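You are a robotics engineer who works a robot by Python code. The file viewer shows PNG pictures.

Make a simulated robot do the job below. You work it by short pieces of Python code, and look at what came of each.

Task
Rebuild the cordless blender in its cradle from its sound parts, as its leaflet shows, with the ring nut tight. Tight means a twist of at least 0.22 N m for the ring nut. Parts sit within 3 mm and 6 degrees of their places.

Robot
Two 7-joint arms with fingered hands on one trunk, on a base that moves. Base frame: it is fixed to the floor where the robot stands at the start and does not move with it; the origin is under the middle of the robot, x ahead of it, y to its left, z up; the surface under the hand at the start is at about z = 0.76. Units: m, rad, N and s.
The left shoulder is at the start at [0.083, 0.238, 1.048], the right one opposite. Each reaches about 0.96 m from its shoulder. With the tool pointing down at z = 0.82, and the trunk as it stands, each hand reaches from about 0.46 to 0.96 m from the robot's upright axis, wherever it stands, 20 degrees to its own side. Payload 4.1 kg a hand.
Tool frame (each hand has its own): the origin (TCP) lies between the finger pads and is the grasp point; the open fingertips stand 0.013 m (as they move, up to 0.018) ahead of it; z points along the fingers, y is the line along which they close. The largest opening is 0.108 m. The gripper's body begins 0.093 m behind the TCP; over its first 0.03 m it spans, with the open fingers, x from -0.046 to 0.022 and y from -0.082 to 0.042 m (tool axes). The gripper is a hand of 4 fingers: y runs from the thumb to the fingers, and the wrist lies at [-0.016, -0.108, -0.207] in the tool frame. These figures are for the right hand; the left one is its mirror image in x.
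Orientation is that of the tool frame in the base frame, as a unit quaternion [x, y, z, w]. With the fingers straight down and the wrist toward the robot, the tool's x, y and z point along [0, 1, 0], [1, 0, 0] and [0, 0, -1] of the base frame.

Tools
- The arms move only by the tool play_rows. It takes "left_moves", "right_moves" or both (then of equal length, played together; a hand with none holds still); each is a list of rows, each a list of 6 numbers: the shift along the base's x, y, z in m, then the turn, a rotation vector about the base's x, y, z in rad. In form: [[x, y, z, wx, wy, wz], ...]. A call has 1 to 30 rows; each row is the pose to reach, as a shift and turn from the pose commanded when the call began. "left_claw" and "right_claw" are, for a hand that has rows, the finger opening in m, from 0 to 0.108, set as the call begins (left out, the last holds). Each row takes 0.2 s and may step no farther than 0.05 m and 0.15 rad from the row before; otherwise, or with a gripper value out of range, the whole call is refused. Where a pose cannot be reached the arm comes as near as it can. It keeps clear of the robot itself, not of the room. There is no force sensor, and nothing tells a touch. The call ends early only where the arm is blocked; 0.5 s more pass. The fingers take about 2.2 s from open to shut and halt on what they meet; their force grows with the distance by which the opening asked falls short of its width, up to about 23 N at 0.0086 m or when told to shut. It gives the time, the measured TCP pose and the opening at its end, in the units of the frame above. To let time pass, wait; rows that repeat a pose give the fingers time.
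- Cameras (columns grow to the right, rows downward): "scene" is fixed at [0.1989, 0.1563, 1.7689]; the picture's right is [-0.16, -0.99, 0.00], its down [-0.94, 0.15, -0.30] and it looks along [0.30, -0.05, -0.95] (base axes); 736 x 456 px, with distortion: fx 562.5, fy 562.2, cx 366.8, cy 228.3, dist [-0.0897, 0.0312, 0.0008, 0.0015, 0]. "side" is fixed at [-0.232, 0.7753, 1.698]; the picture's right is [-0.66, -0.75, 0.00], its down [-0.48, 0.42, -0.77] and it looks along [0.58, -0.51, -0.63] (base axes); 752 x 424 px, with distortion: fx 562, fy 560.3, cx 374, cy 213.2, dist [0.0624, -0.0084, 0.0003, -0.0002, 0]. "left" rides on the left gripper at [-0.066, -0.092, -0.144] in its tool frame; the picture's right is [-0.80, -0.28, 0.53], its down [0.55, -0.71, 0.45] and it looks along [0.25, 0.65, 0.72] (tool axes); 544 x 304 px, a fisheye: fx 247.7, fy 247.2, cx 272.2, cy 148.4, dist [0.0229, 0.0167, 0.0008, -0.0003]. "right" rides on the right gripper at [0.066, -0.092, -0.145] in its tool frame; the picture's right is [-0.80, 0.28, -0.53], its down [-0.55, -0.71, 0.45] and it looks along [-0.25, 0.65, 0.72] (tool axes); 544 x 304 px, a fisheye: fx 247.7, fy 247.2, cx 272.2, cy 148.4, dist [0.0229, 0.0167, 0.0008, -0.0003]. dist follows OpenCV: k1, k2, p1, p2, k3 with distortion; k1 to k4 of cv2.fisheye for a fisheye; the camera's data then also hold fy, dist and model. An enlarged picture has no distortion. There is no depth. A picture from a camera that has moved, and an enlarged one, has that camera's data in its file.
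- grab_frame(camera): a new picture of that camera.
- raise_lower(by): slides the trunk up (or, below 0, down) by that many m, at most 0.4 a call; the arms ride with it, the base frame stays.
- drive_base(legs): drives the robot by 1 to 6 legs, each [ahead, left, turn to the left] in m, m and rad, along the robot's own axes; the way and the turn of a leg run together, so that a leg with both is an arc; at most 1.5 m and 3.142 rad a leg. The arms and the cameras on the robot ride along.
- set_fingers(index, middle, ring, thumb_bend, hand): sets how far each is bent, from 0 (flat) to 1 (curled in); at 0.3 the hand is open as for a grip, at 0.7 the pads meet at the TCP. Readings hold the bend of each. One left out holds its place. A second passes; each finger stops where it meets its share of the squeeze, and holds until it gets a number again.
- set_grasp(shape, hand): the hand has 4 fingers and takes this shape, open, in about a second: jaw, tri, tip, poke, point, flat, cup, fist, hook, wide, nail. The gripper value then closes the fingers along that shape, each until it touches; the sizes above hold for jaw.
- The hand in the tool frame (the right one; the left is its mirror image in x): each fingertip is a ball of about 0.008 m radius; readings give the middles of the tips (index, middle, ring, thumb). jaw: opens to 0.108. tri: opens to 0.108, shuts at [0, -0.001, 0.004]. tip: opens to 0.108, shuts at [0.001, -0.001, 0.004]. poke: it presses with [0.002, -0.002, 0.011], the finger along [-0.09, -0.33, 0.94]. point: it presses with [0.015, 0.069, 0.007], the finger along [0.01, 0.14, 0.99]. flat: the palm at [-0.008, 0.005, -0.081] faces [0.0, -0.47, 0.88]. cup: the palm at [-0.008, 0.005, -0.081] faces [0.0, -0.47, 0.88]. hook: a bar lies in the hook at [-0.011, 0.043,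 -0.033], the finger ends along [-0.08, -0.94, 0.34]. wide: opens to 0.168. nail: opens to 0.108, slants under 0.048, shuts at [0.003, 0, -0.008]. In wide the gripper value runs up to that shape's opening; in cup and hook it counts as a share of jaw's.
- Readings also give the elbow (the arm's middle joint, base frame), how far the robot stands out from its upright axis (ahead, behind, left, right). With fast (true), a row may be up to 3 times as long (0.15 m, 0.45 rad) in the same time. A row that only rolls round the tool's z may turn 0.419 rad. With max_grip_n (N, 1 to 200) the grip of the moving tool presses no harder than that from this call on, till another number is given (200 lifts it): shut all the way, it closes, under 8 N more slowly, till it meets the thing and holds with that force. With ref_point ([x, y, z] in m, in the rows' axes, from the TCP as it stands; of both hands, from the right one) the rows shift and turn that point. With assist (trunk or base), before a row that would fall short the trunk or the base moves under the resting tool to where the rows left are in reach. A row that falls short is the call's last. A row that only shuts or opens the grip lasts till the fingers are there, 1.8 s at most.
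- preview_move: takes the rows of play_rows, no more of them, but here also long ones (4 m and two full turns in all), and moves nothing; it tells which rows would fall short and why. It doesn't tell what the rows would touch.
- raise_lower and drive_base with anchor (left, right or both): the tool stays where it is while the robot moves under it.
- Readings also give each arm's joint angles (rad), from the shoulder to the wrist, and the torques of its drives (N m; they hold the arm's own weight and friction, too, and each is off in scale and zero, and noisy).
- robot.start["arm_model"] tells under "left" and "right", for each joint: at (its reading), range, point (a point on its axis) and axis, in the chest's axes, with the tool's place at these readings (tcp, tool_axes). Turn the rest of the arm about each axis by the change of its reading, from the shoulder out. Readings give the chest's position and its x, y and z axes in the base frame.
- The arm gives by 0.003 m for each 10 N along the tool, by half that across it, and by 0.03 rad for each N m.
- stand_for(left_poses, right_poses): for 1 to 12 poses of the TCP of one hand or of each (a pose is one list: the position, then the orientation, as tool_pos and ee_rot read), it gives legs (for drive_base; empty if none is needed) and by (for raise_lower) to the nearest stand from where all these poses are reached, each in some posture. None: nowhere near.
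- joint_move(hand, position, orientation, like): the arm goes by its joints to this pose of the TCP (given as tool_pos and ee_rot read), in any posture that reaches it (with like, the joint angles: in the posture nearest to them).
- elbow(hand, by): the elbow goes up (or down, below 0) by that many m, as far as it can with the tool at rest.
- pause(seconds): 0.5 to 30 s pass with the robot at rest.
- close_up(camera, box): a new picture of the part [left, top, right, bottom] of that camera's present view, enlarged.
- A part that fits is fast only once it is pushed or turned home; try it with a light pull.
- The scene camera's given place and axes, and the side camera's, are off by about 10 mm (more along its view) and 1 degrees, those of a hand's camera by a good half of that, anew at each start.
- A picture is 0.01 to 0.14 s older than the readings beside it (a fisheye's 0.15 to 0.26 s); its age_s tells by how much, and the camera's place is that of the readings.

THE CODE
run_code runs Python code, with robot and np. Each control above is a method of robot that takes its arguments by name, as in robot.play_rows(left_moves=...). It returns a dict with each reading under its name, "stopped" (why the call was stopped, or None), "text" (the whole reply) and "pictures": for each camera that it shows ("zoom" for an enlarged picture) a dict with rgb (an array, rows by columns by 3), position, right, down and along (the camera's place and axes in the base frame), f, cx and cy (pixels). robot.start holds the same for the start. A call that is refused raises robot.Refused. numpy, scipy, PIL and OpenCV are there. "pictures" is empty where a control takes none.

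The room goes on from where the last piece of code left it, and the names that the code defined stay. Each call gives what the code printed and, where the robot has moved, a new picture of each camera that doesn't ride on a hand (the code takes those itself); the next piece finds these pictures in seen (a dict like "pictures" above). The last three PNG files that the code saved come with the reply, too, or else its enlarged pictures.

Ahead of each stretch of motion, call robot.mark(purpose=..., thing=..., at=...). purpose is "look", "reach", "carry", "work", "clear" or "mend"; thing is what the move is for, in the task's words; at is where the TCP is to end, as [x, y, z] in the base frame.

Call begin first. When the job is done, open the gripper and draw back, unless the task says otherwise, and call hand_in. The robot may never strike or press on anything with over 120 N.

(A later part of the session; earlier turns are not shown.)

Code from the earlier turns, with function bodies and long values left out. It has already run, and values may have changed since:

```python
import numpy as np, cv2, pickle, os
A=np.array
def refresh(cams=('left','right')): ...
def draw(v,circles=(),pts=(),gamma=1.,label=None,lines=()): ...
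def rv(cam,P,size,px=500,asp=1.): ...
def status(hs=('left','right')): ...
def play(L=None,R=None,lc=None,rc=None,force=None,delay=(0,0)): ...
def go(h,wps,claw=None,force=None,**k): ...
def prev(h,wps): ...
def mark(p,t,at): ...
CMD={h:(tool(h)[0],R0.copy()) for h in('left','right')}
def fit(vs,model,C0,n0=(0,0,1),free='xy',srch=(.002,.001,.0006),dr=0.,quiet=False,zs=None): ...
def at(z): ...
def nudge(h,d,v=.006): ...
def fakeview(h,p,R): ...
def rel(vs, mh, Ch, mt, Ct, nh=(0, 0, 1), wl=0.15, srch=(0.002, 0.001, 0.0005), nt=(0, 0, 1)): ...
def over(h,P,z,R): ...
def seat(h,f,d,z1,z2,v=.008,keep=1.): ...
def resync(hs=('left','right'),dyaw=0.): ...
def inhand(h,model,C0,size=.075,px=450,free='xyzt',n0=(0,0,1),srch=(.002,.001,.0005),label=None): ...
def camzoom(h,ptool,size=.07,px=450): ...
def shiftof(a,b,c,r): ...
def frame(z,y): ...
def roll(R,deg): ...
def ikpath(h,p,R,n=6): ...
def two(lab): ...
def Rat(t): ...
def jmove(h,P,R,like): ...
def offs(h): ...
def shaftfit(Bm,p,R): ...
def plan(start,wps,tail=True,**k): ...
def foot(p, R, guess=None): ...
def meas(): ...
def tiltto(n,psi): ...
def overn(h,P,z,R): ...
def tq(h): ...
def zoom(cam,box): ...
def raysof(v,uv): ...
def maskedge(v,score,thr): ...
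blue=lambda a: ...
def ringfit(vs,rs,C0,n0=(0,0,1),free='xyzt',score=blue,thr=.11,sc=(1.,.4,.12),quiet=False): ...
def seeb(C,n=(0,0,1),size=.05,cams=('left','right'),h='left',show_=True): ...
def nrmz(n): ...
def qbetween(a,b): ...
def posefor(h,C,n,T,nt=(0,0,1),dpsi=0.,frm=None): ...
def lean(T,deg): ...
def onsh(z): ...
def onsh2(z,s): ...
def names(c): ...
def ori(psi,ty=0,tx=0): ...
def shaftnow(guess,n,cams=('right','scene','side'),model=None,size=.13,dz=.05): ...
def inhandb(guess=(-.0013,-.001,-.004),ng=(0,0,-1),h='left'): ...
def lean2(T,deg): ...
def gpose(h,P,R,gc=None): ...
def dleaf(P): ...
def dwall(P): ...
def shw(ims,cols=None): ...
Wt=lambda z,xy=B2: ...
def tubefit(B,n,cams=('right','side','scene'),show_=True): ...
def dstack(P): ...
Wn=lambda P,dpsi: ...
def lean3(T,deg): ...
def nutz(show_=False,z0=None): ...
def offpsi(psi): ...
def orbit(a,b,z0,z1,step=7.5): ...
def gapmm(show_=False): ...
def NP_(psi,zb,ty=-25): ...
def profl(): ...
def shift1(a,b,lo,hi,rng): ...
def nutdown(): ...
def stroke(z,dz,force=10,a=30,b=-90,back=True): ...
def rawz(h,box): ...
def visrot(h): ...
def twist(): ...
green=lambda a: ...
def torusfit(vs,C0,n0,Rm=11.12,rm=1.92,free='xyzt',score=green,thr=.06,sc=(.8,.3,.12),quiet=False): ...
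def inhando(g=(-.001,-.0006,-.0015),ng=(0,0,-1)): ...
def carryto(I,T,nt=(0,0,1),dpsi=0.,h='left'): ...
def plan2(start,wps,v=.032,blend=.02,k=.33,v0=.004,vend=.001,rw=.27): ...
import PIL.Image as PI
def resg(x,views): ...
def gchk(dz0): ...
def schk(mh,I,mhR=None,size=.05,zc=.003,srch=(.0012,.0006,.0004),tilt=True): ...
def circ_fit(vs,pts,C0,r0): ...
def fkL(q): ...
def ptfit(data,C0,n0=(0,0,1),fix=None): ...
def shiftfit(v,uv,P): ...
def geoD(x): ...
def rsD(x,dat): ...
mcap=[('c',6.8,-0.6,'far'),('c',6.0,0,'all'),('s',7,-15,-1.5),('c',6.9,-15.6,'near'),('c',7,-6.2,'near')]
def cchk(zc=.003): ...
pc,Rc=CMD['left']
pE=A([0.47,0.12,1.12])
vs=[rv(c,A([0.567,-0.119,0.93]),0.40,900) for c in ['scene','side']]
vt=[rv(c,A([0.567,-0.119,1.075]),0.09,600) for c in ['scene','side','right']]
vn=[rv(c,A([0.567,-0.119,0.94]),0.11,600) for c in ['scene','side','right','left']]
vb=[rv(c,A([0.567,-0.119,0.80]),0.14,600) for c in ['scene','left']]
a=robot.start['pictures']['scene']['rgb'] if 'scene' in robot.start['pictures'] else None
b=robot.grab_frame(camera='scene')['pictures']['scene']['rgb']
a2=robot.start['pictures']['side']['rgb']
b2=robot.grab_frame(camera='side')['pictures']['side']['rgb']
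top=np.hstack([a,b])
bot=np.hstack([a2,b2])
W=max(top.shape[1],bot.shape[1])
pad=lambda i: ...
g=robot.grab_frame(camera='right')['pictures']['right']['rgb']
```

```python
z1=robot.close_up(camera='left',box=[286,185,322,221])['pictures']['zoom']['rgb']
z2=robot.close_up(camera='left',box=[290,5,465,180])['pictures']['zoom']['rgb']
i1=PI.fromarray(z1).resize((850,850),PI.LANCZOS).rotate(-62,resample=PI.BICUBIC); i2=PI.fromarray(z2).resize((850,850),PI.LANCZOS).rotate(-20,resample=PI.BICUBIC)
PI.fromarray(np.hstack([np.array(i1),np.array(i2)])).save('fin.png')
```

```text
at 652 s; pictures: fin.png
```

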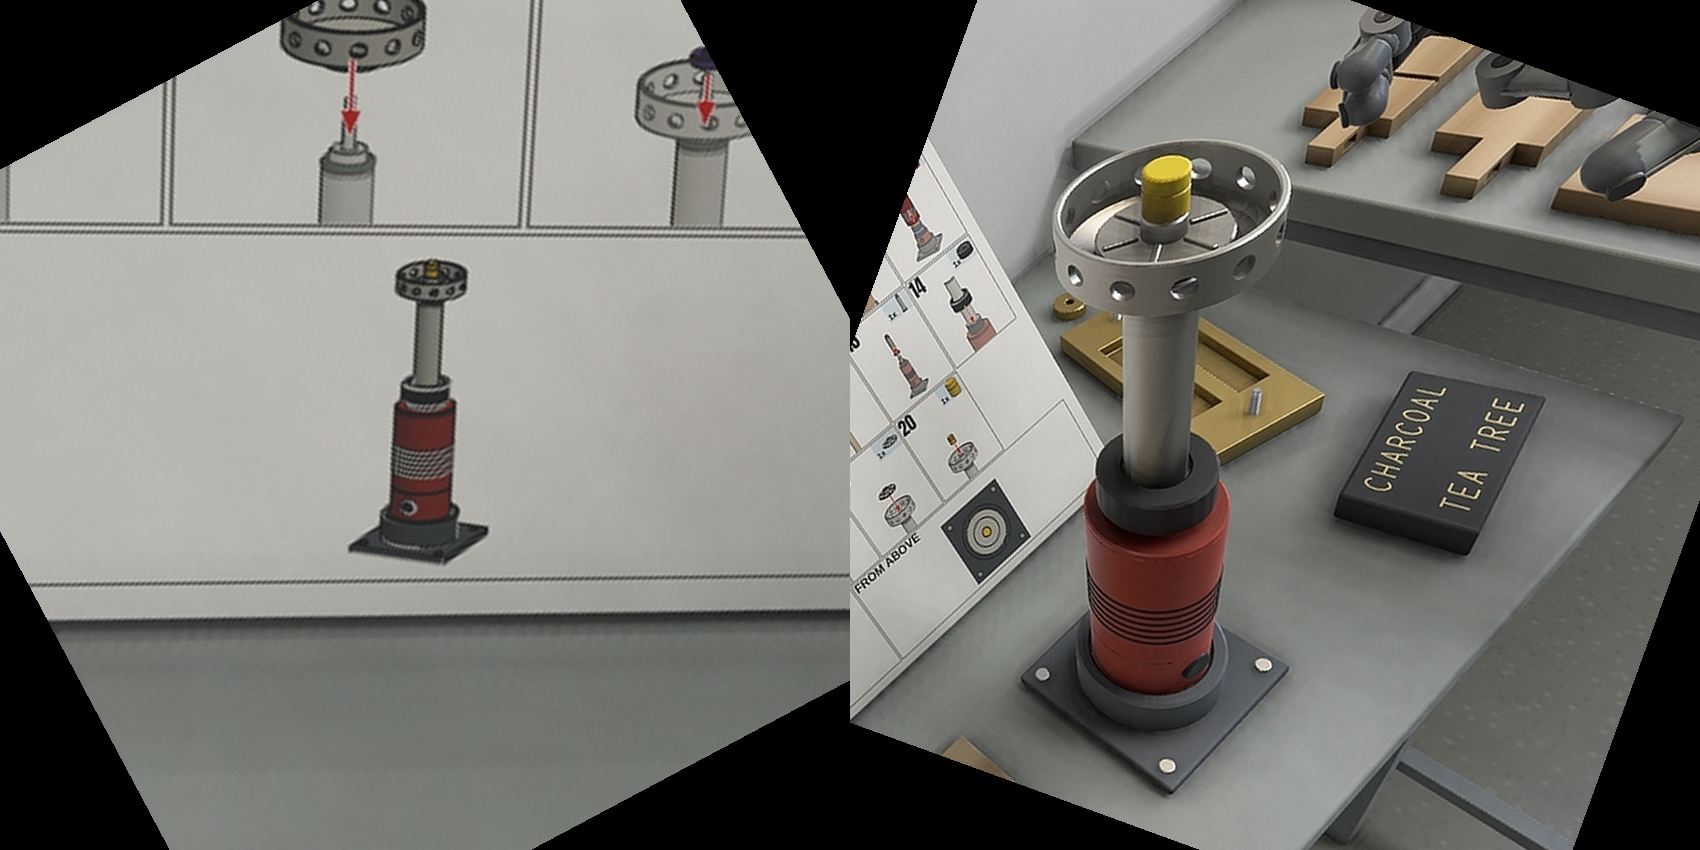

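```python
pc,Rc=CMD['right']
w=[(pc+A([-.03,-.07,.02]),Rc)]
t=prev('right',w)['text']
if t.startswith('every row'):
    mark('clear','blender',w[0][0]); go('right',w,v=.03)
status()
v=rv('scene',A([0.567,-0.119,0.95]),0.32,800); shw([draw(v,gamma=.8)],1)
```

```text
every row is in reach
right fingertips at the last pose, as now bent (base frame): [[0.576, -0.319, 1.077], [0.576, -0.325, 1.059], [0.519, -0.389, 1.064], [0.485, -0.32, 1.064]]
left pos [0.4863 0.0865 1.1264] err mm [ 16.3 -33.5   6.4] rot err deg [-0.16  0.03 -3.67] w 0.0834 q [ 1.08  0.69 -0.52  2.52  1.13 -2.01  1.18]
right pos [ 0.5304 -0.3232  1.0691] err mm [-1.6  1.8 -0.9] rot err deg [-0.02  0.67  0.21] w 0.0753 q [-0.    1.15  0.04  1.81 -0.99  0.75 -2.82]
at 653 s; pictures: scene, side, p115.png
```

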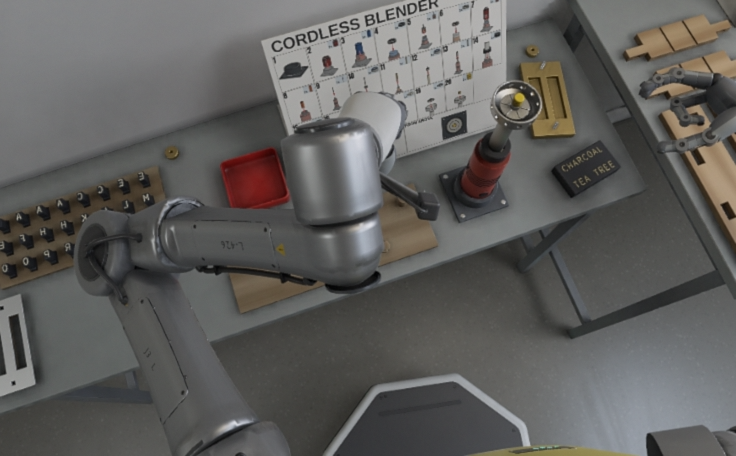

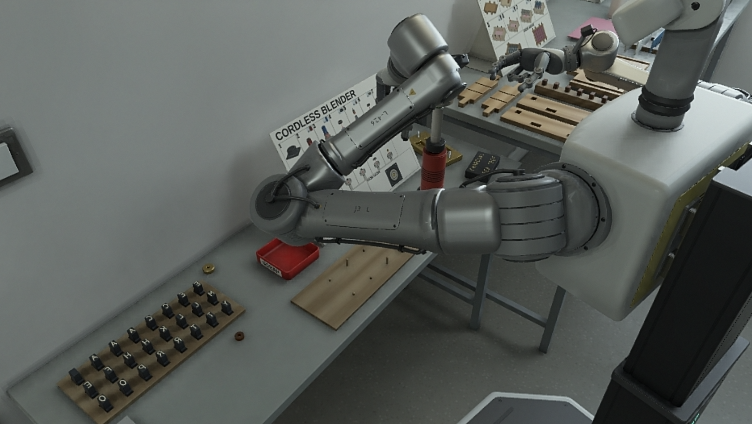

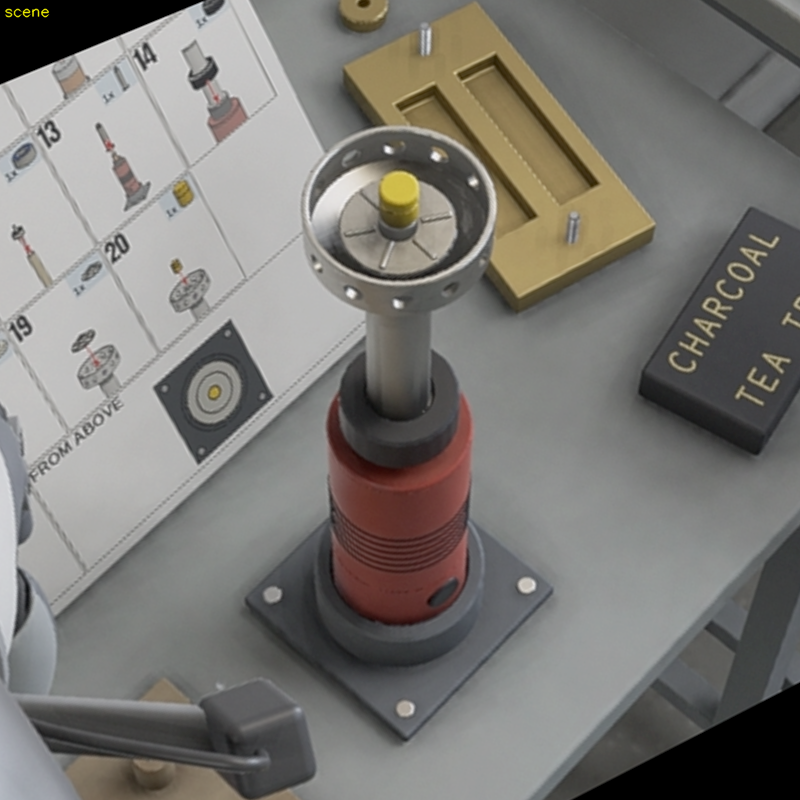

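Request:
hand_in()

```text
Handed in.
```

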